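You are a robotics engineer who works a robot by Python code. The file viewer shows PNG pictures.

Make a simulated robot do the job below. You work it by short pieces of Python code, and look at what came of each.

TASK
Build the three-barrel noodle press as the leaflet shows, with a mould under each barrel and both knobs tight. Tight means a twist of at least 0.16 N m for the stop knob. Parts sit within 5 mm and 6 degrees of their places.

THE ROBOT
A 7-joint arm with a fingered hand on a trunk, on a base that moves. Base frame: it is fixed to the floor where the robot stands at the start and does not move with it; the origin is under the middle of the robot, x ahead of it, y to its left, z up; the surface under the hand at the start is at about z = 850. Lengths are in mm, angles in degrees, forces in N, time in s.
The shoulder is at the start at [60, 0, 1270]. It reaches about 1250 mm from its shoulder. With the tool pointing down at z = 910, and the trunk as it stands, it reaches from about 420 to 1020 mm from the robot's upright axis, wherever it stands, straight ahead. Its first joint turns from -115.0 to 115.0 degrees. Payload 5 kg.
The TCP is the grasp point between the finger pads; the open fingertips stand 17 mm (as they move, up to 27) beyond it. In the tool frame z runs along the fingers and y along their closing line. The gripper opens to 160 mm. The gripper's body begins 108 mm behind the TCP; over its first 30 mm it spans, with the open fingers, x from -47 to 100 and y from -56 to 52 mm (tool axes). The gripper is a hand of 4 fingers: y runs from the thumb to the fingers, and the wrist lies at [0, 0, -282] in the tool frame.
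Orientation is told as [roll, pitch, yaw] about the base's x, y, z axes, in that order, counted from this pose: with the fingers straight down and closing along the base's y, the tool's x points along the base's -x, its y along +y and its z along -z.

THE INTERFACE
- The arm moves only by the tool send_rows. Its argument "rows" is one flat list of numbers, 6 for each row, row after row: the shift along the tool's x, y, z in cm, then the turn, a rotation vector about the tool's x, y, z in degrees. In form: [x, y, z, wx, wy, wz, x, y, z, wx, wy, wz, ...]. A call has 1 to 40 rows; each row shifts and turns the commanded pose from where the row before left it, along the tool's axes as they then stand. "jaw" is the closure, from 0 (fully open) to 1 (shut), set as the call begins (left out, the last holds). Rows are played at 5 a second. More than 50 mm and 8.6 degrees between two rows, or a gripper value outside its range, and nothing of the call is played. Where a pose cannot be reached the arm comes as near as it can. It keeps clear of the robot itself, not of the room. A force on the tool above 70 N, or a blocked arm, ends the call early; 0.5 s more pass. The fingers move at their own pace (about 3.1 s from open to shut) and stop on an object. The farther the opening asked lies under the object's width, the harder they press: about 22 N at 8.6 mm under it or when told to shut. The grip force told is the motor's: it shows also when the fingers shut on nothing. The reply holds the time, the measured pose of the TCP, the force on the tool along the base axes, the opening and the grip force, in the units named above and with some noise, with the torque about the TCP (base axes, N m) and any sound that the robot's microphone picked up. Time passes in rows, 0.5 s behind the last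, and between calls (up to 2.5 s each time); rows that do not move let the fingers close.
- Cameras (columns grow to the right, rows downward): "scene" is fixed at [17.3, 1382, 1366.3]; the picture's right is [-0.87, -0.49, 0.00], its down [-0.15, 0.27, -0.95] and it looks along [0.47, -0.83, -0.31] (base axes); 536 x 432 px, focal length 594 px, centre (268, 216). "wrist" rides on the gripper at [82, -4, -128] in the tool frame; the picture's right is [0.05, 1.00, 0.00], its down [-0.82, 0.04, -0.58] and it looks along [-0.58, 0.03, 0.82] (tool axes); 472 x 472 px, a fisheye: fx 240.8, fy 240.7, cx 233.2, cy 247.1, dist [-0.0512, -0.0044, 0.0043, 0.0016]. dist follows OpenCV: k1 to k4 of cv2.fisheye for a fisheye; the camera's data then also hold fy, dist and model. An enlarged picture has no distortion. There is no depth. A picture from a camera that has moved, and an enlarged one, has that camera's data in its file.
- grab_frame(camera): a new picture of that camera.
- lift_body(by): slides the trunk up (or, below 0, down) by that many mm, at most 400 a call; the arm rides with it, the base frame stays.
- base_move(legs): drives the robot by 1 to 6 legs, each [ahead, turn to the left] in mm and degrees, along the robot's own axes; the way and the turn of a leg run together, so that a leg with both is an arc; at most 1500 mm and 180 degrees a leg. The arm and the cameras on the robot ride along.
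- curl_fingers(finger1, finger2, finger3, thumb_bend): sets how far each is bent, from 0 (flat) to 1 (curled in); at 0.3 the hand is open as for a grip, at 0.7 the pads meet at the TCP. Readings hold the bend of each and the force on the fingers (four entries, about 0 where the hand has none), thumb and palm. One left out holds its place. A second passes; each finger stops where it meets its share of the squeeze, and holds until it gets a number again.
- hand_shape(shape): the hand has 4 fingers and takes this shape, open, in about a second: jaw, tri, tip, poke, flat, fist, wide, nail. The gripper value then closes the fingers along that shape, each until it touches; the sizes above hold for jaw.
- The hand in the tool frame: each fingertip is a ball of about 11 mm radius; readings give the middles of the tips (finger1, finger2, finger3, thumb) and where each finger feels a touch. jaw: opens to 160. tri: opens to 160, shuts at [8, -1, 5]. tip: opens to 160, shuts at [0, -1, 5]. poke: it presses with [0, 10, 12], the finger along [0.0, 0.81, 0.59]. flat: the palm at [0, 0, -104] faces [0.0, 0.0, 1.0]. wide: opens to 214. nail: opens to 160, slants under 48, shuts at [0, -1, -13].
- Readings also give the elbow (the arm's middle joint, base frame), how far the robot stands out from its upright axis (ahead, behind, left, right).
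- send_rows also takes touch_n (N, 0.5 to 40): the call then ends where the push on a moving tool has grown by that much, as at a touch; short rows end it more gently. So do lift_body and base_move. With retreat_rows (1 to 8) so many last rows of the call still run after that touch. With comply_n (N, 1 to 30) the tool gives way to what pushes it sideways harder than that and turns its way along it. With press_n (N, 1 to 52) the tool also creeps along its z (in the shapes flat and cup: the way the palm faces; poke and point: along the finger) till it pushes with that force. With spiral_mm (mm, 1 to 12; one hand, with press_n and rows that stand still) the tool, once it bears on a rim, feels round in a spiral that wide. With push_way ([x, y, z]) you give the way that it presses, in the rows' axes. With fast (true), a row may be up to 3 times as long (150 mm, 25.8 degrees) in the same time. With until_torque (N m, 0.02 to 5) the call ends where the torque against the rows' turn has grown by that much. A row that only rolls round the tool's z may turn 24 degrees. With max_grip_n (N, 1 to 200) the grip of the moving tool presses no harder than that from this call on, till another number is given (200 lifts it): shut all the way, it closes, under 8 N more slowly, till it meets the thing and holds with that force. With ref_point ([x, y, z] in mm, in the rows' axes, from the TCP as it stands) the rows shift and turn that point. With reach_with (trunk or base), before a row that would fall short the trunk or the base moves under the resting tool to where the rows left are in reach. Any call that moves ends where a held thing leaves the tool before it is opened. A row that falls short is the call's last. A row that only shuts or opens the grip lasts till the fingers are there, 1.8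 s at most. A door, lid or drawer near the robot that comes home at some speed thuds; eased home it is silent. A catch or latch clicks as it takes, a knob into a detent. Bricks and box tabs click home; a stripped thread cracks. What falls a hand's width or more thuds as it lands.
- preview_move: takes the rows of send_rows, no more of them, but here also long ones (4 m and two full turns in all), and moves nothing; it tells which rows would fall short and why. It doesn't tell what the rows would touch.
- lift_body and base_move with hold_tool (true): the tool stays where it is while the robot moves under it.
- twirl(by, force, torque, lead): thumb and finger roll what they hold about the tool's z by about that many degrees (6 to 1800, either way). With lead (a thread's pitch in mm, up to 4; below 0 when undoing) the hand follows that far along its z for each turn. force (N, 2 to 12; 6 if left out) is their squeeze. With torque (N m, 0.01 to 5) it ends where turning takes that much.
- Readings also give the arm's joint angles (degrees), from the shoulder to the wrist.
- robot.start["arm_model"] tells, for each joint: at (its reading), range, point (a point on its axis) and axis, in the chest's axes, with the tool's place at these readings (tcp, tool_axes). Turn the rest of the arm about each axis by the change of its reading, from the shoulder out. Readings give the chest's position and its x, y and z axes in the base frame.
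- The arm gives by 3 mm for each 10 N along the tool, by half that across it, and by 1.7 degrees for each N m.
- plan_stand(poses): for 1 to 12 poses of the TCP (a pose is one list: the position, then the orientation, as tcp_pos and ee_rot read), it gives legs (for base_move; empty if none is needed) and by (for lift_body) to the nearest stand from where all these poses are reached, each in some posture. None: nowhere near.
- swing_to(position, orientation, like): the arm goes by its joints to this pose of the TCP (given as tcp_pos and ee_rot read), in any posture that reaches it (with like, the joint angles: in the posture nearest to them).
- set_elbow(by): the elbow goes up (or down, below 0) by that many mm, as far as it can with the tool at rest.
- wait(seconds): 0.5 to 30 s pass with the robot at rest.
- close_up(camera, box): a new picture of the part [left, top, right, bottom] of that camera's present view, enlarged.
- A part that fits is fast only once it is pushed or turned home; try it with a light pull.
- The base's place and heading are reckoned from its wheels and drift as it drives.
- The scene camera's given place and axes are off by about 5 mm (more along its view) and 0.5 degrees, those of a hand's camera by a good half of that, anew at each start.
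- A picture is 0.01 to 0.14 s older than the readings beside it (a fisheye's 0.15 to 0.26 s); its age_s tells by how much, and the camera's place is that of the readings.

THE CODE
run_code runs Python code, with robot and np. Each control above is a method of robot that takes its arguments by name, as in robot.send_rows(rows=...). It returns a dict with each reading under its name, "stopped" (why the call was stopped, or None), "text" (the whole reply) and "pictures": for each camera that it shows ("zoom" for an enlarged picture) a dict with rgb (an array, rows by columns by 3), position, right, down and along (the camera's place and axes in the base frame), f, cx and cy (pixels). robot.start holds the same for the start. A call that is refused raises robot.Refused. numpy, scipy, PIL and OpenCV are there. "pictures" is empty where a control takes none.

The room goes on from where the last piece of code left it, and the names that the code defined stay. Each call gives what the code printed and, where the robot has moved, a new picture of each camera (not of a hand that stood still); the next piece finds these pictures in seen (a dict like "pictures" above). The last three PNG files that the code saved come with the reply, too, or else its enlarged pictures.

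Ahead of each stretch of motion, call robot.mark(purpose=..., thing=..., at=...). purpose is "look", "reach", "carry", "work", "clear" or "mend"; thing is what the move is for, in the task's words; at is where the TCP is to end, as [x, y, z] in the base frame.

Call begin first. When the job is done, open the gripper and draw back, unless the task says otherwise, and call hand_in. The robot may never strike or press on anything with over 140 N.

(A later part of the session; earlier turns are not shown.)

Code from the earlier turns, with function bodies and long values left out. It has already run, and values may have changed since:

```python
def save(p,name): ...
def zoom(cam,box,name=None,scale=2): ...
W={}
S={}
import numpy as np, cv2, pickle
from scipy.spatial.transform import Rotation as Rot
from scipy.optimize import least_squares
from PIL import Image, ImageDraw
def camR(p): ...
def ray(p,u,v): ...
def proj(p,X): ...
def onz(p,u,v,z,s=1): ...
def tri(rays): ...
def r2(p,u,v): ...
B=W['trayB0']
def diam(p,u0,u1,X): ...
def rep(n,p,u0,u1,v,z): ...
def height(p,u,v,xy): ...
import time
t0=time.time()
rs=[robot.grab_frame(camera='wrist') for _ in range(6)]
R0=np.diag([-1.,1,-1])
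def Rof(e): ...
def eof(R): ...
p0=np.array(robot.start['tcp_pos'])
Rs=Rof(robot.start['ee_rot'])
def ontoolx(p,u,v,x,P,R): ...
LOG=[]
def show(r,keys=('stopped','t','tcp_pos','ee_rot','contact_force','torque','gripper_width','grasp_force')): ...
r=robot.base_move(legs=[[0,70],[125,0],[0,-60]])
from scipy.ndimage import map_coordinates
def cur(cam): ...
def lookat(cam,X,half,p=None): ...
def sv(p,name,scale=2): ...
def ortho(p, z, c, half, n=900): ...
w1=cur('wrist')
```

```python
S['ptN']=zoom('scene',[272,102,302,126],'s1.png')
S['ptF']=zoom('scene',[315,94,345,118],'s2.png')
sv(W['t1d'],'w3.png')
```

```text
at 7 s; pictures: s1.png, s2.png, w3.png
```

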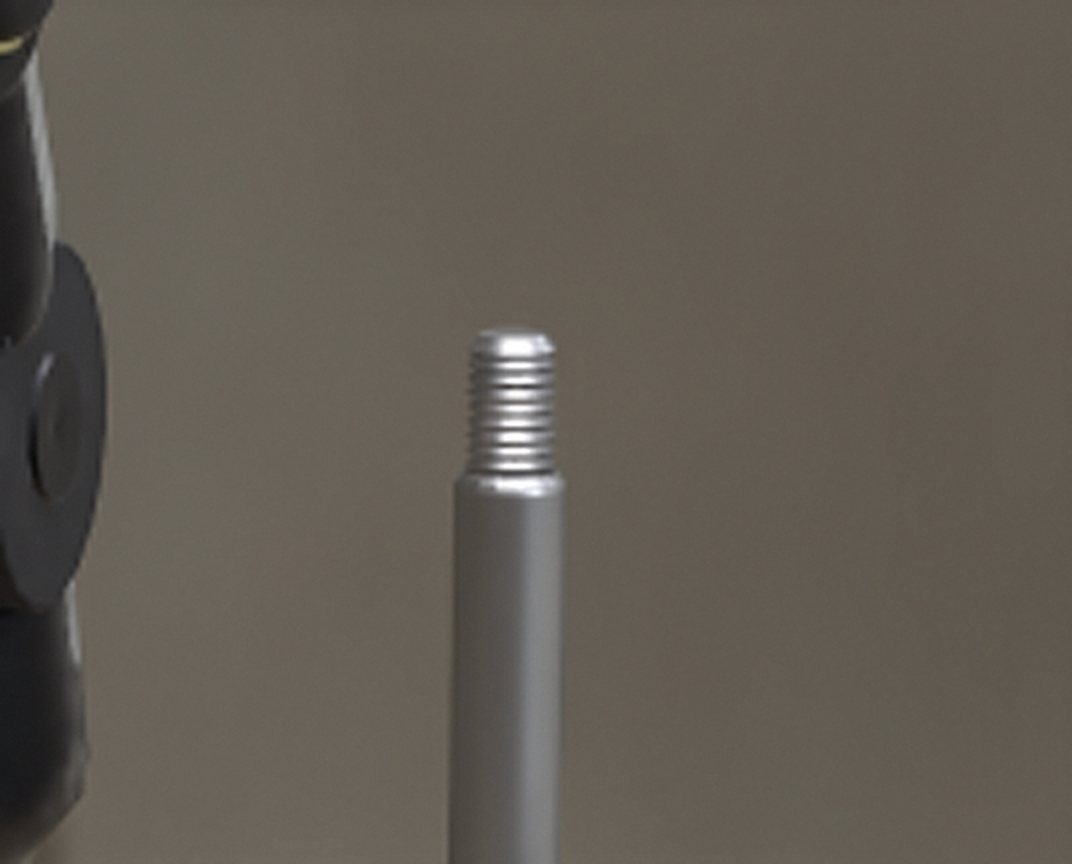

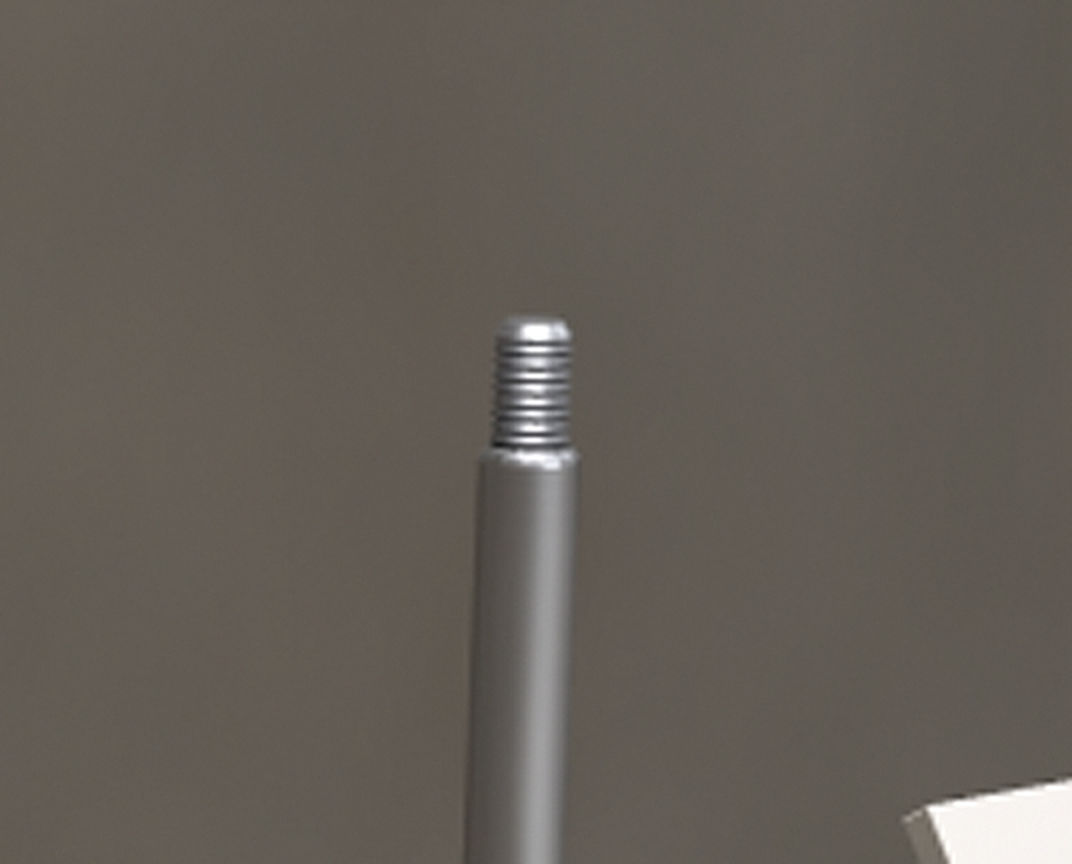

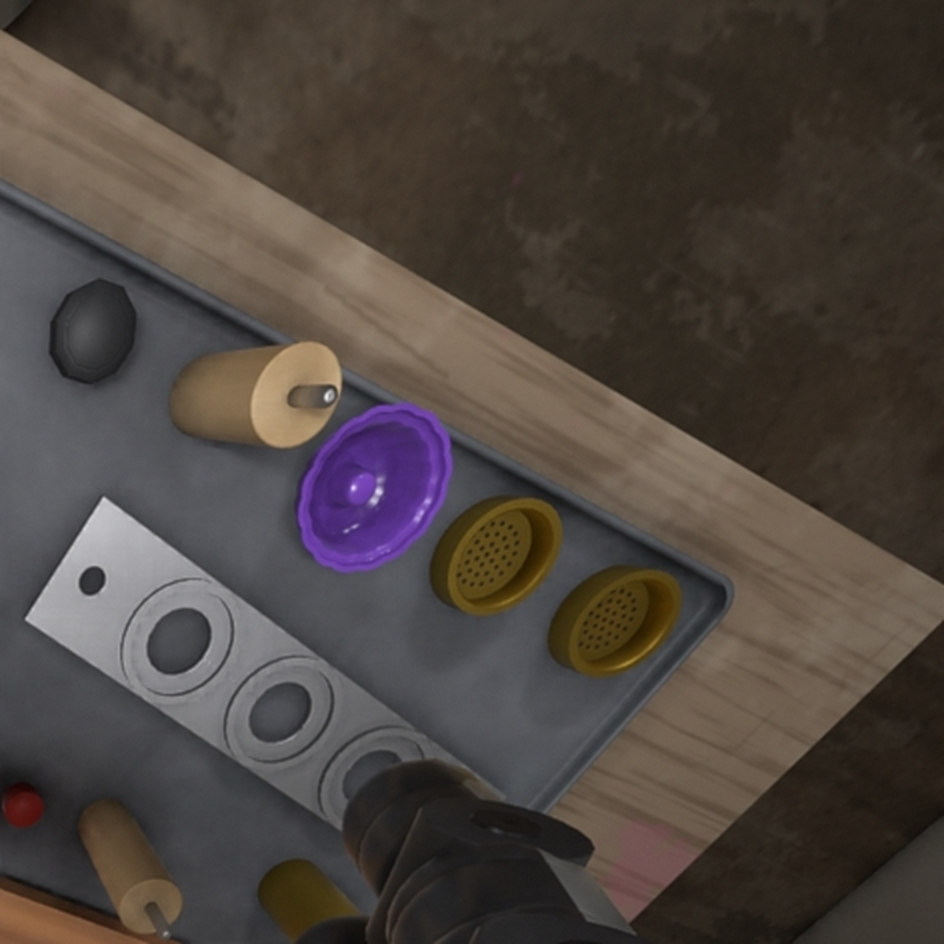

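```python
from scipy.ndimage import gaussian_filter
CAL={'wrist':np.zeros(6),'scene':np.zeros(6),'odo':np.zeros(3)}
def isscene(p): return abs(p['position'][1]-1382)<1
def orth(M):
    U,_,Vt=np.linalg.svd(M); return U@Vt
def corr(p,cal=None):
    cal=cal or CAL
    R=orth(camR(p)); o=np.array(p['position'],float)
    d=cal['scene'] if isscene(p) else cal['wrist']
    o=o+R@d[:3]; R=R@Rot.from_rotvec(np.radians(d[3:])).as_matrix()
    if (not isscene(p)) and abs(p['position'][1]-63.4)<0.01 and abs(p['position'][0]-551.6)<0.01:
        Rz=Rot.from_euler('z',cal['odo'][2],degrees=True).as_matrix(); o=Rz@o+np.array([*cal['odo'][:2],0]); R=Rz@R
    q=dict(p); q['position']=o; q['right'],q['down'],q['along']=R.T; q['corr']=True
    return q
def rays(p,uv):
    d=np.c_[(uv[:,0]-p['cx'])/p['f'],(uv[:,1]-p['cy'])/p['f'],np.ones(len(uv))]@camR(p).T
    return d/np.linalg.norm(d,axis=1,keepdims=True)
def edges(p,pts,pts_out,win,sign=0,sig=1.0,chan=None):
    """pts: 3D curve points; pts_out: same shifted outward. search along the image normal"""
    a=proj(p,pts); t=np.gradient(a,axis=0); n=np.c_[t[:,1],-t[:,0]]; n/=np.linalg.norm(n,axis=1,keepdims=True)+1e-9
    n*=np.sign(((proj(p,pts_out)-a)*n).sum(1))[:,None]
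    s=np.arange(-win,win+.01,.25); q=a[:,None,:]+s[None,:,None]*n[:,None,:]
    im=p['rgb'].astype(float)
    if chan is not None: im=(im@np.array(chan,float))[...,None]
    im=gaussian_filter(im,(sig,sig,0)); H,Wd=im.shape[:2]
    v=np.stack([map_coordinates(im[...,c],[q[...,1]-.5,q[...,0]-.5],order=3,mode='nearest') for c in range(im.shape[2])],-1)
    g=np.gradient(v,axis=1)*4; m=np.linalg.norm(g,axis=2)
    if sign: m=m*(np.sign(g.sum(2))==sign)
    i=m.argmax(1); k=np.arange(len(a))
    ok=(i>0)&(i<len(s)-1)&(q[k,i,0]>2)&(q[k,i,0]<Wd-2)&(q[k,i,1]>2)&(q[k,i,1]<H-2)&(m[k,i]>1.5)
    return q[k,i][ok],m[k,i][ok]
def circ(c,r,a0=0,a1=360,n=72):
    t=np.radians(np.linspace(a0,a1,n)); return np.c_[c[0]+r*np.cos(t),c[1]+r*np.sin(t),np.full(n,c[2])]
def cres(p,uv,c,r):
    """residual in px of edge pixels to a horizontal circle"""
    d=rays(p,uv); o=p['position']; X=o+d*((c[2]-o[2])/d[:,2])[:,None]
    e=X[:,:2]-np.array(c[:2]); rho=np.linalg.norm(e,axis=1); e=e/rho[:,None]
    Y=np.c_[c[0]+r*e[:,0],c[1]+r*e[:,1],np.full(len(e),c[2])]
    a=proj(p,Y); t=proj(p,Y+0.01*np.c_[-e[:,1],e[:,0],0*rho])-a; t/=np.linalg.norm(t,axis=1,keepdims=True)
    return (uv-a)[:,0]*t[:,1]-(uv-a)[:,1]*t[:,0]
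def fitc(p,c,r,win=(8,4,2.5),arc=(0,360),sign=0,freer=True,chan=None):
    q=p if p.get('corr') else corr(p); c=np.array(c,float)
    for w in win:
        uv,m=edges(q,circ(c,r,*arc),circ(c,r*1.05,*arc),w,sign,chan=chan)
        f=lambda x:cres(q,uv,[x[0],x[1],c[2]],x[2] if freer else r)
        s=least_squares(f,[c[0],c[1],r],loss='cauchy',f_scale=0.7); c[:2]=s.x[:2]
        if freer: r=s.x[2]
    e=f(s.x); keep=np.abs(e)<1.2
    return c,r,uv[keep],float(np.std(e[keep]))
F={}; OBS=[]
def meta(p): return {k:v for k,v in p.items() if k!='rgb'}
def addobs(name,p,px=None,z=None,r=None,add=True,**kw):
    q=corr(p)
    if name in F: z=F[name][2] if z is None else z; r=F[name][3] if r is None else r
    c=onz(q,px[0],px[1],z,2) if px is not None else F[name][:3]
    c,rr,uv,sd=fitc(q,c,r,**kw)
    print('%-8s'%name,c,'d=%.2f n=%d sd=%.2f'%(2*rr,len(uv),sd))
    if name not in F: F[name]=np.array([*c,rr])
    if add: OBS.append((name,meta(p),uv))
    return c,rr,uv
def draw(p,name,curves=(),pts=(),scale=2):
    q=p if p.get('corr') else corr(p)
    im=Image.fromarray(p['rgb']); im=im.resize((im.width*scale,im.height*scale),Image.LANCZOS); d=ImageDraw.Draw(im)
    for cv in curves:
        for u,v in proj(q,cv)*scale: d.ellipse([u-.8,v-.8,u+.8,v+.8],fill=(0,255,0))
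    for uv in pts:
        for u,v in np.array(uv)*scale: d.ellipse([u-.8,v-.8,u+.8,v+.8],fill=(255,0,0))
    im.save(name)
a,b,c_,d_=W['t1a'],W['t1b'],W['t1c'],W['t1d']
addobs('barH0',a,(367,379),883,5.8,sign=1); addobs('barH0',S['bar2'],(594,297),sign=1); addobs('barH0',B,(200,464),sign=1,win=(3,2))
addobs('barH1',a,(561,447),883,5,sign=1); addobs('barH1',S['bar2'],(394,377),sign=1)
addobs('barH2',a,(793,529),883,5,sign=1)
addobs('barH4',b,(560,549),883,5.8,sign=1)
addobs('plH0',c_,(491,663),860.4,5.8,sign=1,win=(3,2)); addobs('plH0',S['front'],(805,85),win=(3,2)); addobs('plH0',B,(487,212),sign=1,win=(3,2))
addobs('plH4',S['tL'],(807,788),860.4,5.8,win=(3,2)); addobs('plH4',B,(786,349),sign=1,win=(3,2))
addobs('bRi',a,(633,199),934.6,14.6,sign=1,win=(3,2)); addobs('bRi',S['bar2'],(818,167),sign=1,win=(3,2))
addobs('bBi',a,(590,818),934.6,14.6,sign=1,win=(3,2)); addobs('bBi',S['tM'],(367,150),sign=1,win=(3,2))
addobs('bLi',S['bar'],(449,460),934.6,14.6,sign=1,win=(3,2)); addobs('bLi',B,(753,480),sign=1,win=(3,2))
addobs('sp1i',c_,(209,321),909,5.2,sign=1,win=(3,2)); addobs('sp1i',S['tR'],(781,313),sign=1,win=(3,2)); addobs('sp1i',B,(359,39),sign=1,win=(3,2))
addobs('sp2i',c_,(138,571),909,5.2,sign=1,win=(3,2)); addobs('sp2i',S['tR'],(578,262),sign=1,win=(3,2)); addobs('sp2i',B,(280,211),sign=1,win=(3,2))
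for n,v in [('pA',[(c_,(723,453)),(S['tR'],(535,351)),(B,(791,55))]),('pB',[(c_,(275,705)),(S['tR'],(421,173)),(B,(412,286))]),('pC',[(b,(546,384)),(S['bar'],(941,179)),(B,(585,468))])]:
    for p,px in v: addobs(n,p,px,948,14,win=(3,2))
```

```text
barH0    [770.65 275.14 883.  ] d=11.14 n=72 sd=0.00
barH0    [773.16 275.01 883.  ] d=11.26 n=72 sd=0.11
barH0    [767.91 275.06 883.  ] d=10.73 n=72 sd=0.06
barH1    [777.5  326.23 883.  ] d=9.54 n=72 sd=0.00
barH1    [780.48 326.26 883.  ] d=9.70 n=72 sd=0.14
barH2    [786.38 391.06 883.  ] d=9.54 n=72 sd=0.16
barH4    [802.13 506.98 883.  ] d=11.11 n=72 sd=0.00
plH0     [618.56 396.63 860.4 ] d=11.67 n=72 sd=0.07
plH0     [619.41 398.65 860.4 ] d=11.51 n=72 sd=0.21
plH0     [615.36 396.94 860.4 ] d=11.27 n=72 sd=0.17
plH4     [687.6  623.65 860.4 ] d=11.47 n=72 sd=0.19
plH4     [681.96 622.54 860.4 ] d=10.57 n=72 sd=0.17
bRi      [693.9  321.71 934.6 ] d=29.11 n=72 sd=0.14
bRi      [695.37 321.91 934.6 ] d=29.47 n=55 sd=0.21
bBi      [853.04 352.18 934.6 ] d=29.07 n=72 sd=0.06
bBi      [859.19 348.34 934.6 ] d=31.46 n=60 sd=0.47
bLi      [742.42 566.84 934.6 ] d=29.56 n=72 sd=0.21
bLi      [736.93 568.01 934.6 ] d=30.39 n=65 sd=0.41
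sp1i     [547.29 266.22 909.  ] d=10.88 n=72 sd=0.11
sp1i     [546.96 267.51 909.  ] d=10.62 n=72 sd=0.07
sp1i     [543.7  266.48 909.  ] d=10.56 n=72 sd=0.00
sp2i     [616.24 257.41 909.  ] d=10.69 n=72 sd=0.08
sp2i     [616.89 257.51 909.  ] d=10.66 n=72 sd=0.08
sp2i     [612.93 257.66 909.  ] d=10.43 n=72 sd=0.00
pA       [544.19 415.43 948.  ] d=27.71 n=71 sd=0.17
pA       [543.88 417.21 948.  ] d=28.18 n=68 sd=0.34
pA       [540.62 415.88 948.  ] d=28.09 n=70 sd=0.22
pB       [638.41 309.76 948.  ] d=27.58 n=72 sd=0.14
pB       [638.75 309.86 948.  ] d=27.70 n=63 sd=0.44
pB       [635.06 309.84 948.  ] d=27.78 n=69 sd=0.24
pC       [727.49 449.16 948.  ] d=27.67 n=68 sd=0.22
pC       [730.92 448.24 948.  ] d=28.22 n=68 sd=0.57
pC       [724.65 450.03 948.  ] d=28.17 n=69 sd=0.19
at 7 s; pictures: none, as the robot has not moved
```

```python
import inspect
_edges_old=edges
def edges(p,pts,pts_out,win,sign=0,sig=1.0,chan=None):
    a=proj(p,pts); t=np.gradient(a,axis=0); n=np.c_[t[:,1],-t[:,0]]; n/=np.linalg.norm(n,axis=1,keepdims=True)+1e-9
    n*=np.sign(((proj(p,pts_out)-a)*n).sum(1))[:,None]
    s=np.arange(-win,win+.01,.25); q=a[:,None,:]+s[None,:,None]*n[:,None,:]
    im=p['rgb'].astype(float)
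    if chan is not None: im=(im@np.array(chan,float))[...,None]
    im=gaussian_filter(im,(sig,sig,0)); H,Wd=im.shape[:2]
    v=np.stack([map_coordinates(im[...,c],[q[...,1]-.5,q[...,0]-.5],order=3,mode='nearest') for c in range(im.shape[2])],-1)
    g=np.gradient(v,axis=1)*4; m=np.linalg.norm(g,axis=2)
    if sign: m=m*(np.sign(g.sum(2))==sign)
    i=m.argmax(1); k=np.arange(len(a)); ok=(i>0)&(i<len(s)-1); i=np.clip(i,1,len(s)-2)
    y0,y1,y2=m[k,i-1],m[k,i],m[k,i+1]; off=np.clip(0.5*(y0-y2)/(y0-2*y1+y2-1e-9),-.5,.5)*.25
    e=q[k,i]+off[:,None]*n
    ok&=(e[:,0]>2)&(e[:,0]<Wd-2)&(e[:,1]>2)&(e[:,1]<H-2)&(y1>1.0)
    return e[ok],y1[ok]
PURP=(0.3,-1,0.7); YEL=(0.6,0.4,-1); RED=(1,-.5,-.5)
addobs('mB',a,(254,652),882,29.5,sign=-1,chan=PURP,add=False,win=(4,3))
addobs('mF',d_,(375,487),882,29.5,sign=-1,chan=PURP,add=False,win=(4,3))
addobs('d3',b,(293,687),872,22.8,add=False,win=(3,2))
addobs('d1',d_,(503,555),872,22.8,add=False,win=(3,2))
addobs('d2',d_,(625,622),872,22.8,add=False,win=(3,2))
for n,p,px,z in [('c2',b,(277,178),867),('c3',b,(484,711),867),('k1',c_,(493,379),870),('mL',b,(727,822),882),('trayc1',a,(5,680),859),('trayc2',b,(640,935),859),('trayc3',c_,(160,100),859),('trayc4',d_,(730,585),859),
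   ('stick1',b,(430,882),864),('stick1',b,(620,620),864),('stick0',a,(738,590),864),('barend',a,(150,297),883),('barend',b,(730,605),883),('barside',a,(327,277),883),('barside',a,(279,430),883)]:
    print(n,onz(corr(p),*px,z,2))
# ---------- motion library
def yawR(y,lean=0): return Rot.from_euler('z',y,degrees=True).as_matrix()@Rot.from_euler('y',-lean,degrees=True).as_matrix()@R0
ST={'p':np.array(r['tcp_pos']),'R':Rof(r['ee_rot']),'w':160.,'shape':'jaw','held':None}
OB={ 'sp1':(547,266,12,854,909),'sp2':(616,257.5,12,854,909),'k1':(537,361,16,854,874),'k2':(773,617,16,854,874),
 'pA':(544,415.5,14,854,948),'pAp':(544,415.5,3,948,973),'pB':(638.4,309.8,14,854,948),'pBp':(638.4,309.8,3,948,973),'pC':(727.5,449,14,854,948),'pCp':(727.5,449,3,948,973),
 'bR':(694,321.7,17.5,854,935),'bB':(853,352,17.5,854,935),'bL':(739.5,567,17.5,854,935),
 'mB':(*F['mB'][:2],30,854,882),'mF':(*F['mF'][:2],30,854,882),'mL':(884,605,30,854,882),
 'd1':(*F['d1'][:2],23,854,872),'d2':(*F['d2'][:2],23,854,872),'d3':(*F['d3'][:2],23,854,872),
 'c1':(751.5,487,10,854,871),'c2':(726.5,403,10,854,871),'c3':(872,521,10,854,871),
 'postN':(796,-103,5,850,1130),'postF':(766,-337,5,850,1130)}
# boxes: (end a, end b, half width, z0, z1)
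BX={'bar':((764.5,228),(809,555),19.5,864,883),'plate':((613,382),(689,638),28,854,864.5),'stick1':((805,548),(948,525),5,854,864),'stick0':((785,388),(927,368),5,854,864),
 'gbase':((798.5,-81),(763,-358),60,850,864),'rimB':((896,205),(957,672),3,850,860),'rimF':((492,250),(553,717),3,850,860),'rimR':((492,250),(896,200),3,850,860),'rimL':((553,700),(957,655),3,850,860)}
LEAF=np.array([np.array([504,-122,852.])*(1-s)*(1-t)+np.array([399,-522,852.])*s*(1-t)+np.array([648,-156,1116.])*(1-s)*t+np.array([539,-541,1116.])*s*t for s in np.linspace(0,1,50) for t in np.linspace(0,1,35)]
   +[np.array([661,-251,852.])*(1-s)*(1-t)+np.array([610,-435,852.])*s*(1-t)+np.array([590,-232,1060.])*(1-s)*t+np.array([540,-416,1060.])*s*t for s in np.linspace(0,1,20) for t in np.linspace(0,1,20)])
from scipy.spatial import cKDTree
LT=cKDTree(LEAF)
def finger(x,ytip,sg,ztip=6):
    base=np.array([38.,-112]); dip=np.array([ytip,ztip-27.]); l1,l2=65,41
    if ytip>110: dip=np.array([ytip-12,ztip-24.])
    dv=dip-base; D=min(np.linalg.norm(dv),l1+l2-.01); e=dv/np.linalg.norm(dv); aa=(l1*l1-l2*l2+D*D)/(2*D); h=np.sqrt(max(l1*l1-aa*aa,0))
    pip=base+aa*e+h*np.array([e[1],-e[0]]); out=[]
    for A_,B_,ra,n in [(base,pip,14.5,8),(pip,dip,14,5),(dip,np.array([ytip,ztip]),11,5)]:
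        for t in np.linspace(0,1,n): q=A_+(B_-A_)*t; out.append([x,sg*q[0],q[1],ra])
    return out
def handS(w,shape='jaw'):
    y=w/2+11; o=finger(0,y+1,-1,4)+finger(0,y,1)
    o+=finger(30,y,1) if shape in('jaw','tri') else finger(30,124,1,-10)
    o+=finger(-30,y,1) if shape=='jaw' else finger(-30,124,1,-10)
    o+=[[x,yy,z,12] for x in np.linspace(-38,38,7) for yy in np.linspace(-45,45,7) for z in(-116,-135,-155)]
    o+=[[x,yy,z,10] for x in(60,75,92) for yy in(-12,4) for z in(-125,-140,-155)]
    o+=[[0,0,z,42] for z in(-185,-210,-235)]+[[0,0,-282,68]]
    return np.array(o)
def clearance(p,R,w,shape='jaw',skip=(),held=None):
    Sx=handS(w,shape)
    if held is not None: Sx=np.vstack([Sx,held])
    X=Sx[:,:3]@R.T+p; ra=Sx[:,3]; res={}
    def sd(dr,dz): return np.hypot(np.maximum(dr,0),np.maximum(dz,0))+np.minimum(np.maximum(dr,dz),0)
    for n,(x,y,r_,z0,z1) in OB.items():
        if n in skip: continue
        res[n]=(sd(np.hypot(X[:,0]-x,X[:,1]-y)-r_,np.maximum(z0-X[:,2],X[:,2]-z1))-ra).min()
    for n,(A_,B_,hw,z0,z1) in BX.items():
        if n in skip: continue
        A_=np.array(A_,float);B_=np.array(B_,float);L=np.linalg.norm(B_-A_);e=(B_-A_)/L;dd=X[:,:2]-(A_+B_)/2
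        res[n]=(sd(sd(np.abs(dd@e)-L/2,np.abs(dd@[e[1],-e[0]])-hw),np.maximum(z0-X[:,2],X[:,2]-z1))-ra).min()
    res['leaf']=(LT.query(X)[0]-ra).min(); res['wall']=((1050-(X[:,0]*.991-X[:,1]*.134))-ra-15).min()
    if 'floor' not in skip: res['floor']=(X[:,2]-854-ra).min()
    return res
def cylS(c,r_,h0,h1,ax=(0,0,1)):
    ax=np.array(ax,float); u=np.cross(ax,[0,1,0]); u/=np.linalg.norm(u); v=np.cross(ax,u)
    return np.array([[*(np.array(c)+ax*h+(r_-1)*(u*np.cos(t)+v*np.sin(t))),1] for h in np.linspace(h0,h1,max(2,int(abs(h1-h0)/8)+1)) for t in np.linspace(0,2*np.pi,16,endpoint=False)])
def plan(wps,v=200,wv=38,blend=50,acc=450,vend=None,start=None):
    """wps: list of (p,R); returns poses at 5 Hz along a rounded polyline"""
    p0,Ra=start or (ST['p'],ST['R'])
    Ps=[np.array(p0,float)]+[np.array(w[0],float) for w in wps]; Rs=[Ra]+[w[1] for w in wps]
    n=len(Ps); par=[]
    L=[max(np.linalg.norm(Ps[i+1]-Ps[i]),1e-6) for i in range(n-1)]
    bl=[0]+[min(wps[i-1][2] if len(wps[i-1])>2 else blend,L[i-1]*(0.5 if i>1 else .9),L[i]*(0.5 if i<n-2 else .9)) for i in range(1,n-1)]+[0]
    def lin(i,t): return Ps[i]+(Ps[i+1]-Ps[i])*t, Rot.from_rotvec(Rot.from_matrix(Rs[i+1]@Rs[i].T).as_rotvec()*t).as_matrix()@Rs[i]
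    def mix(a,b,t): return a[0]+(b[0]-a[0])*t, Rot.from_rotvec(Rot.from_matrix(b[1]@a[1].T).as_rotvec()*t).as_matrix()@a[1]
    D=[]
    for i in range(n-1):
        t0=bl[i]/L[i]; t1=1-bl[i+1]/L[i]
        for t in np.linspace(t0,t1,40): D.append(lin(i,t))
        if i<n-2:
            A_=lin(i,t1);B_=(Ps[i+1],Rs[i+1]);C_=lin(i+1,bl[i+1]/L[i+1])
            for t in np.linspace(0,1,30)[1:-1]: D.append(mix(mix(A_,B_,t),mix(B_,C_,t),t))
    ds=np.array([max(np.linalg.norm(D[i+1][0]-D[i][0]),np.degrees(Rot.from_matrix(D[i+1][1]@D[i][1].T).magnitude())*v/wv,1e-9) for i in range(len(D)-1)])
    s=np.r_[0,np.cumsum(ds)]; sg=np.linspace(0,s[-1],600); sm=(sg[1:]+sg[:-1])/2
    vel=np.minimum(v,np.minimum(np.sqrt(2*acc*sm),np.sqrt(2*(vend or acc)*(s[-1]-sm))))
    T=np.r_[0,np.cumsum(np.diff(sg)/vel)]; N=max(1,int(np.ceil(T[-1]/0.2)))
    out=[]
    for k in range(1,N+1):
        sk=np.interp(T[-1]*k/N,T,sg); j=min(np.searchsorted(s,sk,side='right')-1,len(D)-2); out.append(mix(D[j],D[j+1],min(1,(sk-s[j])/ds[j])))
    out[-1]=(Ps[-1],Rs[-1]); return out
def torows(poses,start=None):
    p,R=start or (ST['p'],ST['R']); rows=[]
    for q,Q in poses:
        rows+=list(R.T@(q-p)/10)+list(np.degrees(Rot.from_matrix(R.T@Q).as_rotvec())); p,R=q,Q
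    return [round(float(x),5) for x in rows]
def check(poses,w,shape=None,skip=(),held=None,w0=None,top=5,start=None):
    best={}; prev=start or (ST['p'],ST['R']); w0=ST['w'] if w0 is None else w0
    for k,(q,Q) in enumerate(poses):
        for t in (.33,.66,1):
            pp=prev[0]+(q-prev[0])*t; RR=Rot.from_rotvec(Rot.from_matrix(Q@prev[1].T).as_rotvec()*t).as_matrix()@prev[1]
            ww=w0+np.clip(w-w0,-50*.2*(k+t),50*.2*(k+t))
            for n,dv in clearance(pp,RR,ww,shape or ST['shape'],skip,held).items():
                if dv<best.get(n,(1e9,))[0]: best[n]=(round(float(dv),1),k)
        prev=(q,Q)
    b=sorted(best.items(),key=lambda x:x[1][0])[:top]; print(len(poses),'rows; clearance',b); return b[0][1][0]
def upd(r,exp=None):
    LOG.append(r); pm=np.array(r['tcp_pos']); Rm=Rof(r['ee_rot'])
    if exp is not None: print('  dev',pm-exp[0],np.degrees(Rot.from_matrix(Rm@exp[1].T).as_rotvec()))
    ST['pm']=pm; ST['Rm']=Rm; ST['w']=r['gripper_width']; ST['shape']=r['shape']
    if exp is None or r['stopped'] or np.linalg.norm(pm-exp[0])>3: ST['p'],ST['R']=pm,Rm
    else: ST['p'],ST['R']=np.array(exp[0]),exp[1]
    show(r)
    extra=[l for l in r['text'].split('\n') if l.split(':')[0] not in robot.start.keys() or l.startswith('stopped')]
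    if extra: print(extra)
    return r
def run(poses,w=None,still=0,**kw):
    rows=torows(poses)+[0.]*6*still
    if w is not None: kw['jaw']=float(np.clip(1-w/160,0,1))
    return upd(robot.send_rows(rows=rows,**kw),poses[-1] if poses else (ST['p'],ST['R']))
YP=-97.3
ST['p']=np.array([656.9,301.3,1154.2]); ST['R']=yawR(10.8)
ps=plan([([850,262,990],yawR(-92),40),([F['mB'][0],F['mB'][1],935],yawR(YP))])
check(ps,84)
print(robot.preview_move(rows=torows(ps))['text'])
print(sorted(clearance(np.array([*F['mB'][:2],880]),yawR(YP),80).items(),key=lambda x:x[1])[:5])
```

```text
mB       [860.57 258.53 882.  ] d=58.75 n=72 sd=0.39
mF       [558.51 488.94 882.  ] d=59.00 n=72 sd=0.34
d3       [872.71 458.79 872.  ] d=45.25 n=72 sd=0.09
d1       [566.78 563.2  872.  ] d=45.39 n=72 sd=0.08
d2       [577.28 633.55 872.  ] d=45.33 n=61 sd=0.09
c2 [726.1  401.62 867.  ]
c3 [870.43 518.96 867.  ]
k1 [535.9  360.91 870.  ]
mL [882.61 599.12 882.  ]
trayc1 [902.75 187.24 859.  ]
trayc2 [953.81 613.68 859.  ]
trayc3 [496.38 238.2  859.  ]
trayc4 [551.31 678.68 859.  ]
stick1 [943.09 532.65 864.  ]
stick1 [831.54 545.16 864.  ]
stick0 [818.49 387.18 864.  ]
barend [761.68 220.54 883.  ]
barend [808.1  560.28 883.  ]
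barside [746.5  261.22 883.  ]
barside [789.58 255.8  883.  ]
17 rows; clearance [('bar', (40.1, 16)), ('mB', (41.3, 16)), ('rimB', (58.4, 16)), ('bB', (59.5, 14)), ('rimR', (61.7, 16))]
every row is in reach
fingertips at the last pose, as now bent (base frame): [[953.0, 276.0, 929.0], [949.0, 246.0, 929.0], [945.0, 216.0, 929.0], [768.0, 269.0, 931.0]]
[('rimB', np.float64(4.175372500769402)), ('bar', np.float64(8.5726141512081)), ('floor', np.float64(9.0)), ('mB', np.float64(10.000000000000036)), ('rimR', np.float64(15.261493485894132))]
at 7 s; pictures: scene, wrist
```

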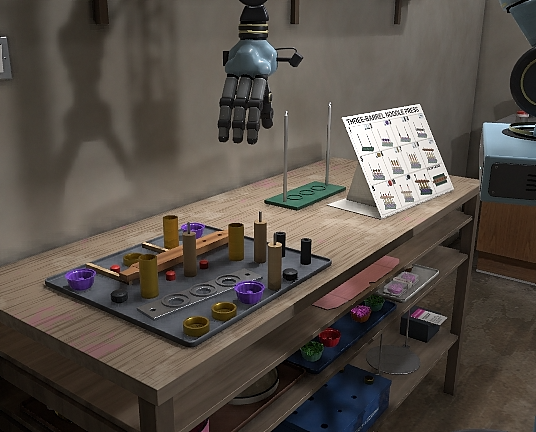

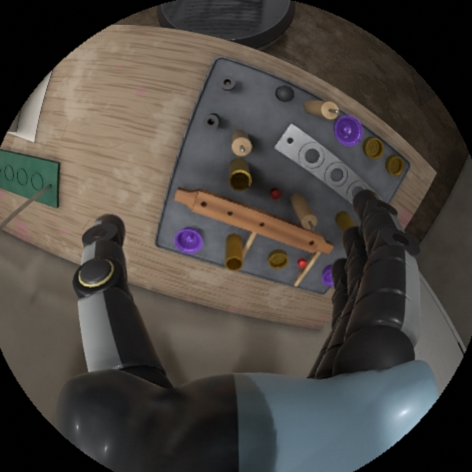

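```python
BX.update({'bar':((761.7,220.5),(808,560),21.7,864,883),'rimB':((903,187),(957,625),3,850,860),'rimF':((496,238),(551,679),3,850,860),'rimR':((496,238),(903,187),3,850,860),'rimL':((551,679),(957,625),3,850,860),
 'stick1':((808,549),(943,532),5,854,864),'stick0':((790,391),(925,372),5,854,864)})
OB['mL']=(883,600,30,854,882)
robot.mark(purpose='reach',thing='mould',at=[860.6,258.5,880])
r=run(ps,w=80)
print(r['fingertips'],r['joint angles'])
w2=cur('wrist')
W['t2a']=lookat('wrist',F['mB'][:3],50,w2); sv(W['t2a'],'w1.png')
W['t2b']=lookat('wrist',[780,310,883],70,w2); sv(W['t2b'],'w2.png')
W['t2c']=lookat('wrist',[785,-150,870],120,w2); sv(W['t2c'],'w3.png')
```

```text
dev [-0.77 -0.83  1.7 ] [0.01 0.1  0.1 ]
{'stopped': None, 't': 11.2, 'tcp_pos': [859.8, 257.7, 936.7], 'ee_rot': [-0.1, 0.0, -97.2], 'contact_force': [0.4, -0.5, -0.5], 'torque': [0.04, 0.0, 0.0], 'gripper_width': 79.8, 'grasp_force': 0.0}
["joints allow a turn about the tool's z of: [190.0, -230.0]"]
[[30.0, 50.7, 5.8], [-0.4, 50.1, 6.3], [-30.4, 49.7, 6.1], [0.0, -52.4, 3.8]] [-0.3, 53.6, -2.1, 84.4, 2.6, 42.1, 15.2]
at 11 s; pictures: scene, wrist, w1.png, w2.png, w3.png
```

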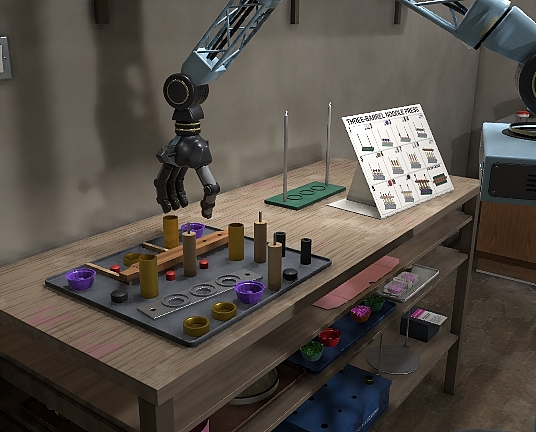

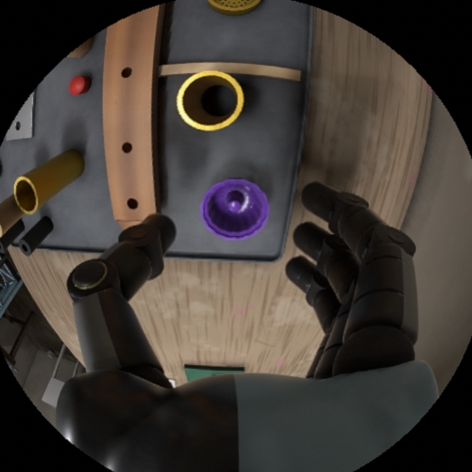

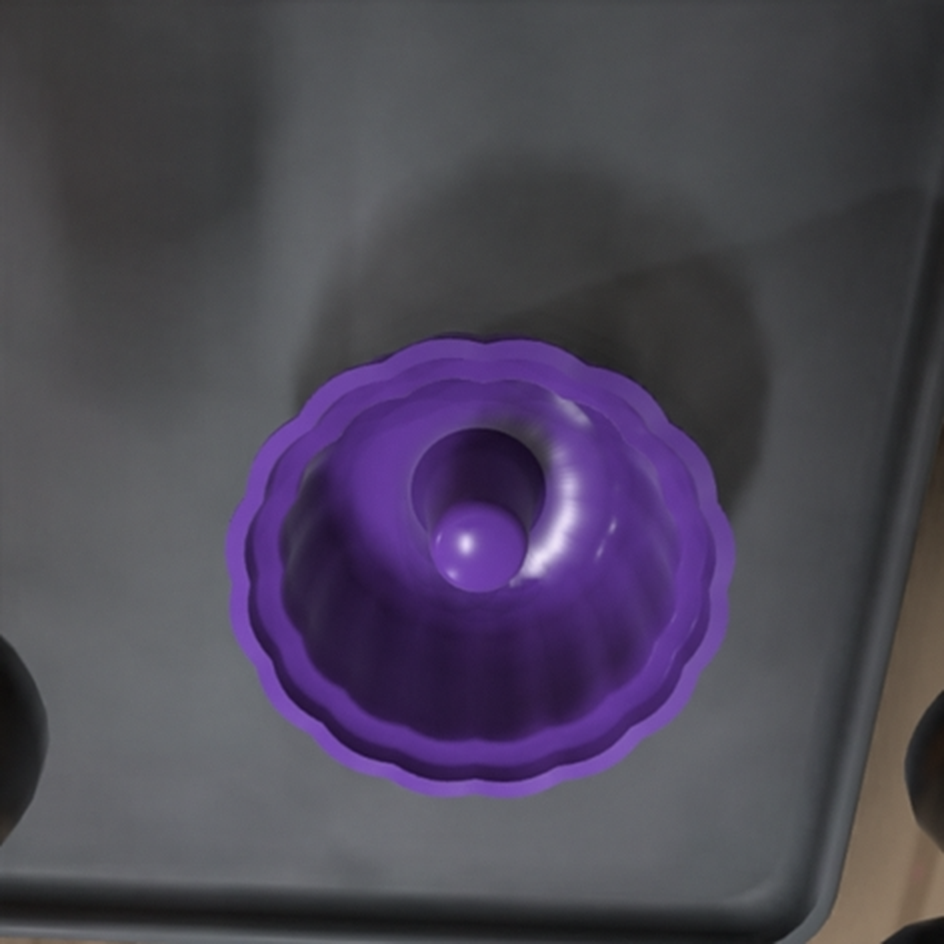

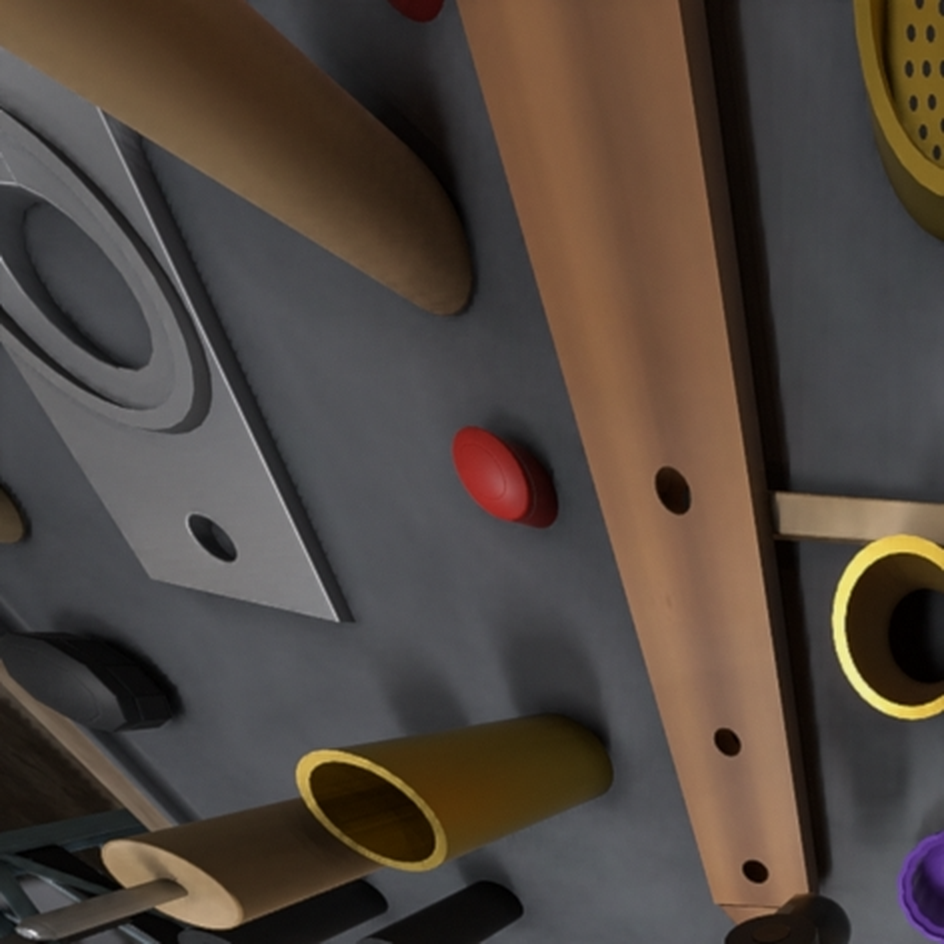

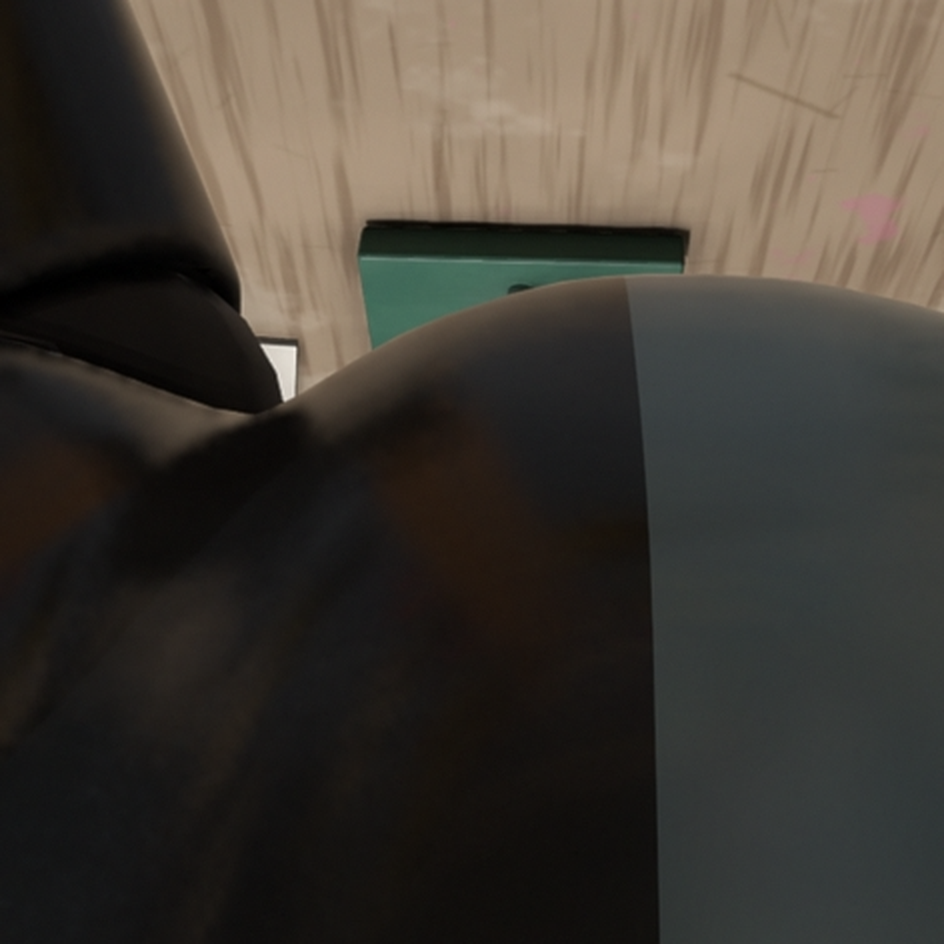

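```python
def ob(name,cam,p0=None,half=None,**kw):
    f=F[name]; z=lookat(cam,f[:3],half or max(f[3]*2.2,14),p0); return z,addobs(name,z,**kw)
for n in ['barH0','barH1','barH2','plH0']: ob(n,'wrist',w2,half=22,sign=1,win=(25,8,3))
for n in ['bBi','bRi']: ob(n,'wrist',w2,sign=1,win=(25,8,3),chan=YEL)
addobs('mB',W['t2a'],sign=-1,chan=PURP,win=(12,6))
addobs('mB',a,sign=-1,chan=PURP,win=(4,3))
OBS[:]=[o for o in OBS if not (o[0] in('bBi',) and isscene(o[1])) and not (o[0]=='bLi' and not isscene(o[1]))]
def vkey(p): return tuple(np.round(p['position'],1))
VOFF={}
_corr0=corr
def corr(p,cal=None,voff=None):
    q=_corr0(p,cal); v=(VOFF if voff is None else voff).get(vkey(p))
    if v is not None:
        q['position']=q['position']+v[:3]; R=Rot.from_rotvec(np.radians(v[3:])).as_matrix()@camR(q); q['right'],q['down'],q['along']=R.T
    return q
GROUP={'barH0':'barHp','barH4':'barHp','barH1':'barHs','barH2':'barHs','plH0':'plH','plH4':'plH','bRi':'bi','bBi':'bi','bLi':'bi','sp1i':'spi','sp2i':'spi','pA':'p','pB':'p','pC':'p'}
ZG=dict(GROUP); ZG.update({'barH0':'bar','barH4':'bar','barH1':'bar','barH2':'bar'})
def BA(verbose=True):
    names=sorted({o[0] for o in OBS}); views=sorted({vkey(o[1]) for o in OBS if not isscene(o[1])})
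    zg=sorted({ZG.get(n,n) for n in names}); rg=sorted({GROUP.get(n,n) for n in names})
    x0=np.r_[CAL['wrist'],CAL['scene'],CAL['odo'],np.concatenate([VOFF.get(v,np.zeros(6)) for v in views]),np.concatenate([F[n][:2] for n in names]),
        [np.mean([F[n][2] for n in names if ZG.get(n,n)==g]) for g in zg],[np.mean([F[n][3] for n in names if GROUP.get(n,n)==g]) for g in rg]]
    i1=15+6*len(views); i2=i1+2*len(names); i3=i2+len(zg)
    def un(x):
        cal={'wrist':x[:6],'scene':x[6:12],'odo':x[12:15]}; vo={v:x[15+6*i:21+6*i] for i,v in enumerate(views)}
        f={n:np.array([x[i1+2*i],x[i1+2*i+1],x[i2+zg.index(ZG.get(n,n))],x[i3+rg.index(GROUP.get(n,n))]]) for i,n in enumerate(names)}
        return cal,vo,f
    sub=[(n,p,uv[::max(1,len(uv)//14)]) for n,p,uv in OBS]
    def fun(x,parts=False):
        cal,vo,f=un(x); o=[cres(corr(p,cal,vo),uv,f[n][:3],f[n][3])/(0.6+p['f']/(6000 if isscene(p) else 1500)) for n,p,uv in sub]
        if parts: return o
        o=[np.sign(e)*np.sqrt(2*np.log1p(e*e/2)) for e in o]
        o+=[x[:3]/3,x[3:6]/.3,x[6:9]/[5,5,8],x[9:12]/.5,x[12:15]/[4,4,.4]]+[vo[v]/[.5,.5,.5,.06,.06,.06] for v in views]+[(x[i2:i3]-x0[i2:i3])/10]
        return np.concatenate(o)
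    s=least_squares(fun,x0,x_scale=1.0,max_nfev=25); cal,vo,f=un(s.x); CAL.update({k:v.copy() for k,v in cal.items()}); VOFF.update(vo); F.update(f)
    sd=np.sqrt(np.diag(np.linalg.pinv(s.jac.T@s.jac)))
    print('wrist',CAL['wrist'],'+-',sd[:6]);print('scene',CAL['scene'],'+-',sd[6:12]);print('odo',CAL['odo'])
    if verbose:
        for v in views: print(v,vo[v])
        for n in names: print(n,F[n])
    print('worst',sorted([(round(float(np.sqrt(np.mean(e**2))),2),o[0],'S' if isscene(o[1]) else vkey(o[1])) for e,o in zip(fun(s.x,True),sub)],reverse=True)[:5])
BA()
s2=cur('scene')
S['h2']=lookat('scene',[860,258,980],85,s2); sv(S['h2'],'s1.png')
```

```text
barH0    [771.51 276.15 883.  ] d=15.70 n=12 sd=0.51
barH1    [777.87 324.03 883.  ] d=8.48 n=12 sd=0.63
barH2    [790.65 390.38 883.  ] d=9.40 n=19 sd=0.42
plH0     [615.86 394.28 860.4 ] d=12.58 n=10 sd=0.58
bBi      [853.9  342.83 934.6 ] d=29.25 n=72 sd=0.12
bRi      [690.53 321.66 934.6 ] d=23.65 n=4 sd=0.11
mB       [861.11 253.31 882.  ] d=58.52 n=16 sd=0.51
mB       [860.57 258.53 882.  ] d=58.75 n=72 sd=0.39
wrist [-1.84 -2.12 -0.06 -0.19  0.02  0.15] +- [0.87 1.48 1.93 0.11 0.12 0.14]
scene [-1.08 -4.13 11.3  -0.17  0.09 -0.39] +- [3.83 2.5  4.61 0.07 0.16 0.07]
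odo [3.93 0.93 0.03]
(np.float64(551.6), np.float64(63.4), np.float64(1282.7)) [ 0.06  0.01 -0.4  -0.06  0.05 -0.  ]
(np.float64(577.7), np.float64(281.9), np.float64(1281.9)) [-0.05 -0.03  0.74  0.02 -0.05  0.01]
(np.float64(866.1), np.float64(340.6), np.float64(1064.7)) [-0.05  0.06 -0.37 -0.01 -0.05 -0.02]
bBi [854.11 350.47 934.28  14.56]
bLi [739.88 564.31 934.28  14.56]
bRi [694.17 320.3  934.28  14.56]
barH0 [771.02 274.   882.72   5.58]
barH1 [777.66 325.27 882.72   4.68]
barH2 [790.1  391.31 882.72   4.68]
barH4 [803.38 506.27 882.72   5.58]
mB [859.76 256.52 884.11  29.03]
pA [544.34 414.01 948.23  13.87]
pB [638.23 308.4  948.23  13.87]
pC [727.79 447.88 948.23  13.87]
plH0 [618.73 395.23 860.87   5.73]
plH4 [685.36 620.08 860.87   5.73]
sp1i [547.35 265.1  909.59   5.32]
sp2i [616.14 256.25 909.59   5.32]
worst [(22.1, 'bBi', (np.float64(866.1), np.float64(340.6), np.float64(1064.7))), (18.34, 'bRi', (np.float64(866.1), np.float64(340.6), np.float64(1064.7))), (17.07, 'barH0', (np.float64(866.1), np.float64(340.6), np.float64(1064.7))), (3.64, 'barH1', (np.float64(866.1), np.float64(340.6), np.float64(1064.7))), (3.28, 'barH2', (np.float64(577.7), np.float64(281.9), np.float64(1281.9)))]
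at 11 s; pictures: s1.png
```

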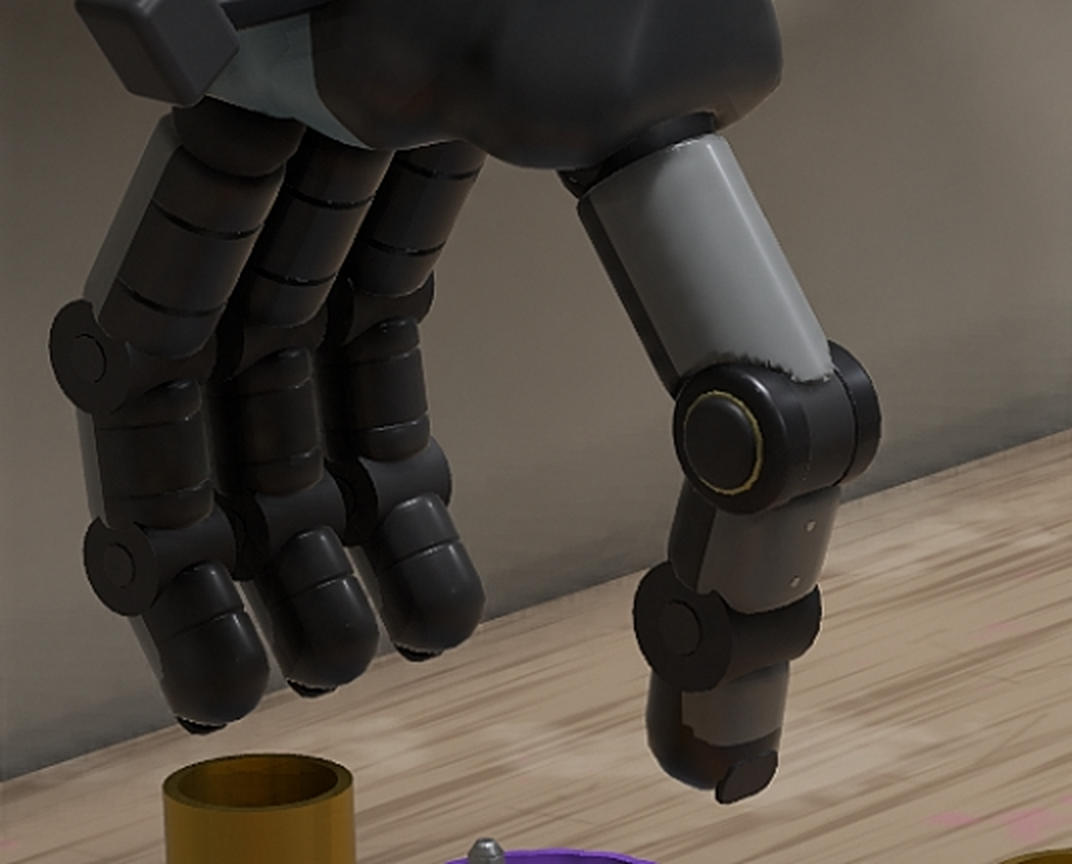

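```python
k2=vkey(w2)
OBS[:]=[o for o in OBS if vkey(o[1])!=k2]
CAL={'wrist':np.zeros(6),'scene':np.zeros(6),'odo':np.zeros(3)}; VOFF.clear()
def coarse(p,c,r,rng=10,step=0.5,sign=0,chan=None,arc=(0,360),dr=0.8):
    q=p if p.get('corr') else corr(p)
    im=p['rgb'].astype(float); im=im@np.array(chan if chan is not None else (1/3,1/3,1/3)); im=gaussian_filter(im,1.0)
    g=np.arange(-rng,rng+.01,step); DX,DY=np.meshgrid(g,g); off=np.c_[DX.ravel(),DY.ravel(),0*DX.ravel()]
    def val(rr):
        uv=proj(q,circ(c,rr,*arc,n=36)[None]+off[:,None]); return map_coordinates(im,[uv[...,1]-.5,uv[...,0]-.5],order=1,mode='nearest')
    d=val(r+dr)-val(r-dr); d=np.abs(d) if not sign else d*sign
    sc=np.sign(d)*np.sqrt(np.abs(d)); return np.array(c)+off[sc.sum(1).argmax()]
def ob(name,cam,p0=None,half=None,rng=8,add=True,pic=None,win=(5,3),**kw):
    f=F[name]; z=pic or lookat(cam,f[:3],half or f[3]*1.3+rng+4,p0)
    c=coarse(z,f[:3],f[3],rng,sign=kw.get('sign',0),chan=kw.get('chan'),arc=kw.get('arc',(0,360)))
    c,rr,uv,sd=fitc(z,c,f[3],win=win,**kw)
    print('%-8s'%name,c,'d=%.2f n=%d sd=%.2f'%(2*rr,len(uv),sd),'off',c[:2]-f[:2])
    if add and len(uv)>20: OBS.append((name,meta(z),uv))
    return z,c,rr,uv
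w2b=cur('wrist'); print(meta(w2b)['position'],w2b['age_s'],np.abs(w2b['rgb'].astype(int)-w2['rgb']).mean(), np.abs(w2b['rgb'].astype(int)-seen['wrist']['rgb']).mean())
for n in ['barH0','barH1','barH2','plH0']: z,*_=ob(n,'wrist',w2b,sign=1,rng=10)
for n in ['bBi','bRi']: z,c,rr,uv=ob(n,'wrist',w2b,sign=1,chan=YEL,rng=10)
z,c,rr,uv=ob('mB','wrist',w2b,sign=-1,chan=PURP,win=(10,7),rng=10)
BA()
```

```text
[ 866.1  340.6 1064.7] 0.226 5.170164823326631 4.046162800440486
barH0    [770.78 265.34 882.72] d=11.43 n=72 sd=0.18 off [-0.23 -8.66]
barH1    [777.77 316.75 882.72] d=9.84 n=72 sd=0.16 off [ 0.11 -8.52]
barH2    [786.69 381.97 882.72] d=9.82 n=72 sd=0.09 off [-3.4  -9.34]
plH0     [617.79 387.35 860.87] d=11.76 n=72 sd=0.13 off [-0.94 -7.88]
bBi      [853.92 342.86 934.28] d=29.29 n=72 sd=0.12 off [-0.2  -7.61]
bRi      [692.94 312.04 934.28] d=29.47 n=72 sd=0.10 off [-1.24 -8.26]
mB       [860.8  249.56 884.11] d=58.42 n=52 sd=0.62 off [ 1.04 -6.96]
wrist [-3.42 -3.62 -2.14 -0.04 -0.08  0.17] +- [0.8  1.43 1.91 0.09 0.11 0.14]
scene [-0.52 -2.74 11.61 -0.08  0.25 -0.34] +- [3.82 2.45 4.31 0.06 0.15 0.07]
odo [ 3.73  0.   -0.  ]
(np.float64(551.6), np.float64(63.4), np.float64(1282.7)) [ 0.06 -0.   -0.3  -0.03  0.02  0.  ]
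(np.float64(577.7), np.float64(281.9), np.float64(1281.9)) [-0.05 -0.07  0.59  0.   -0.04 -0.  ]
(np.float64(866.1), np.float64(340.6), np.float64(1064.7)) [-0.03  0.11 -0.3   0.01 -0.04 -0.  ]
bBi [851.03 347.34 934.52  14.57]
bLi [737.19 561.86 934.52  14.57]
bRi [691.31 317.3  934.52  14.57]
barH0 [768.08 270.45 882.87   5.66]
barH1 [775.2  321.59 882.87   4.88]
barH2 [784.31 386.46 882.87   4.88]
barH4 [800.49 502.64 882.87   5.66]
mB [857.63 253.47 882.69  29.34]
pA [541.69 411.46 948.25  13.89]
pB [635.53 305.43 948.25  13.89]
pC [725.3  444.75 948.25  13.89]
plH0 [616.13 392.41 860.74   5.77]
plH4 [683.23 617.23 860.74   5.77]
sp1i [544.36 262.23 909.67   5.33]
sp2i [613.25 253.2  909.67   5.33]
Traceback (most recent call last):
  File "code19", line 24, in <module>
    BA()
    ~~^^
  File "code18", line 42, in BA
    print('worst',sorted([(round(float(np.sqrt(np.mean(e**2))),2),o[0],'S' if isscene(o[1]) else vkey(o[1])) for e,o in zip(fun(s.x,True),sub)],reverse=True)[:5])
                  ~~~~~~^^^^^^^^^^^^^^^^^^^^^^^^^^^^^^^^^^^^^^^^^^^^^^^^^^^^^^^^^^^^^^^^^^^^^^^^^^^^^^^^^^^^^^^^^^^^^^^^^^^^^^^^^^^^^^^^^^^^^^^^^^^^^^^^^^^^^
TypeError: '<' not supported between instances of 'str' and 'tuple'
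at 11 s; pictures: 067_zoom.png, 068_zoom.png, 069_zoom.png
```

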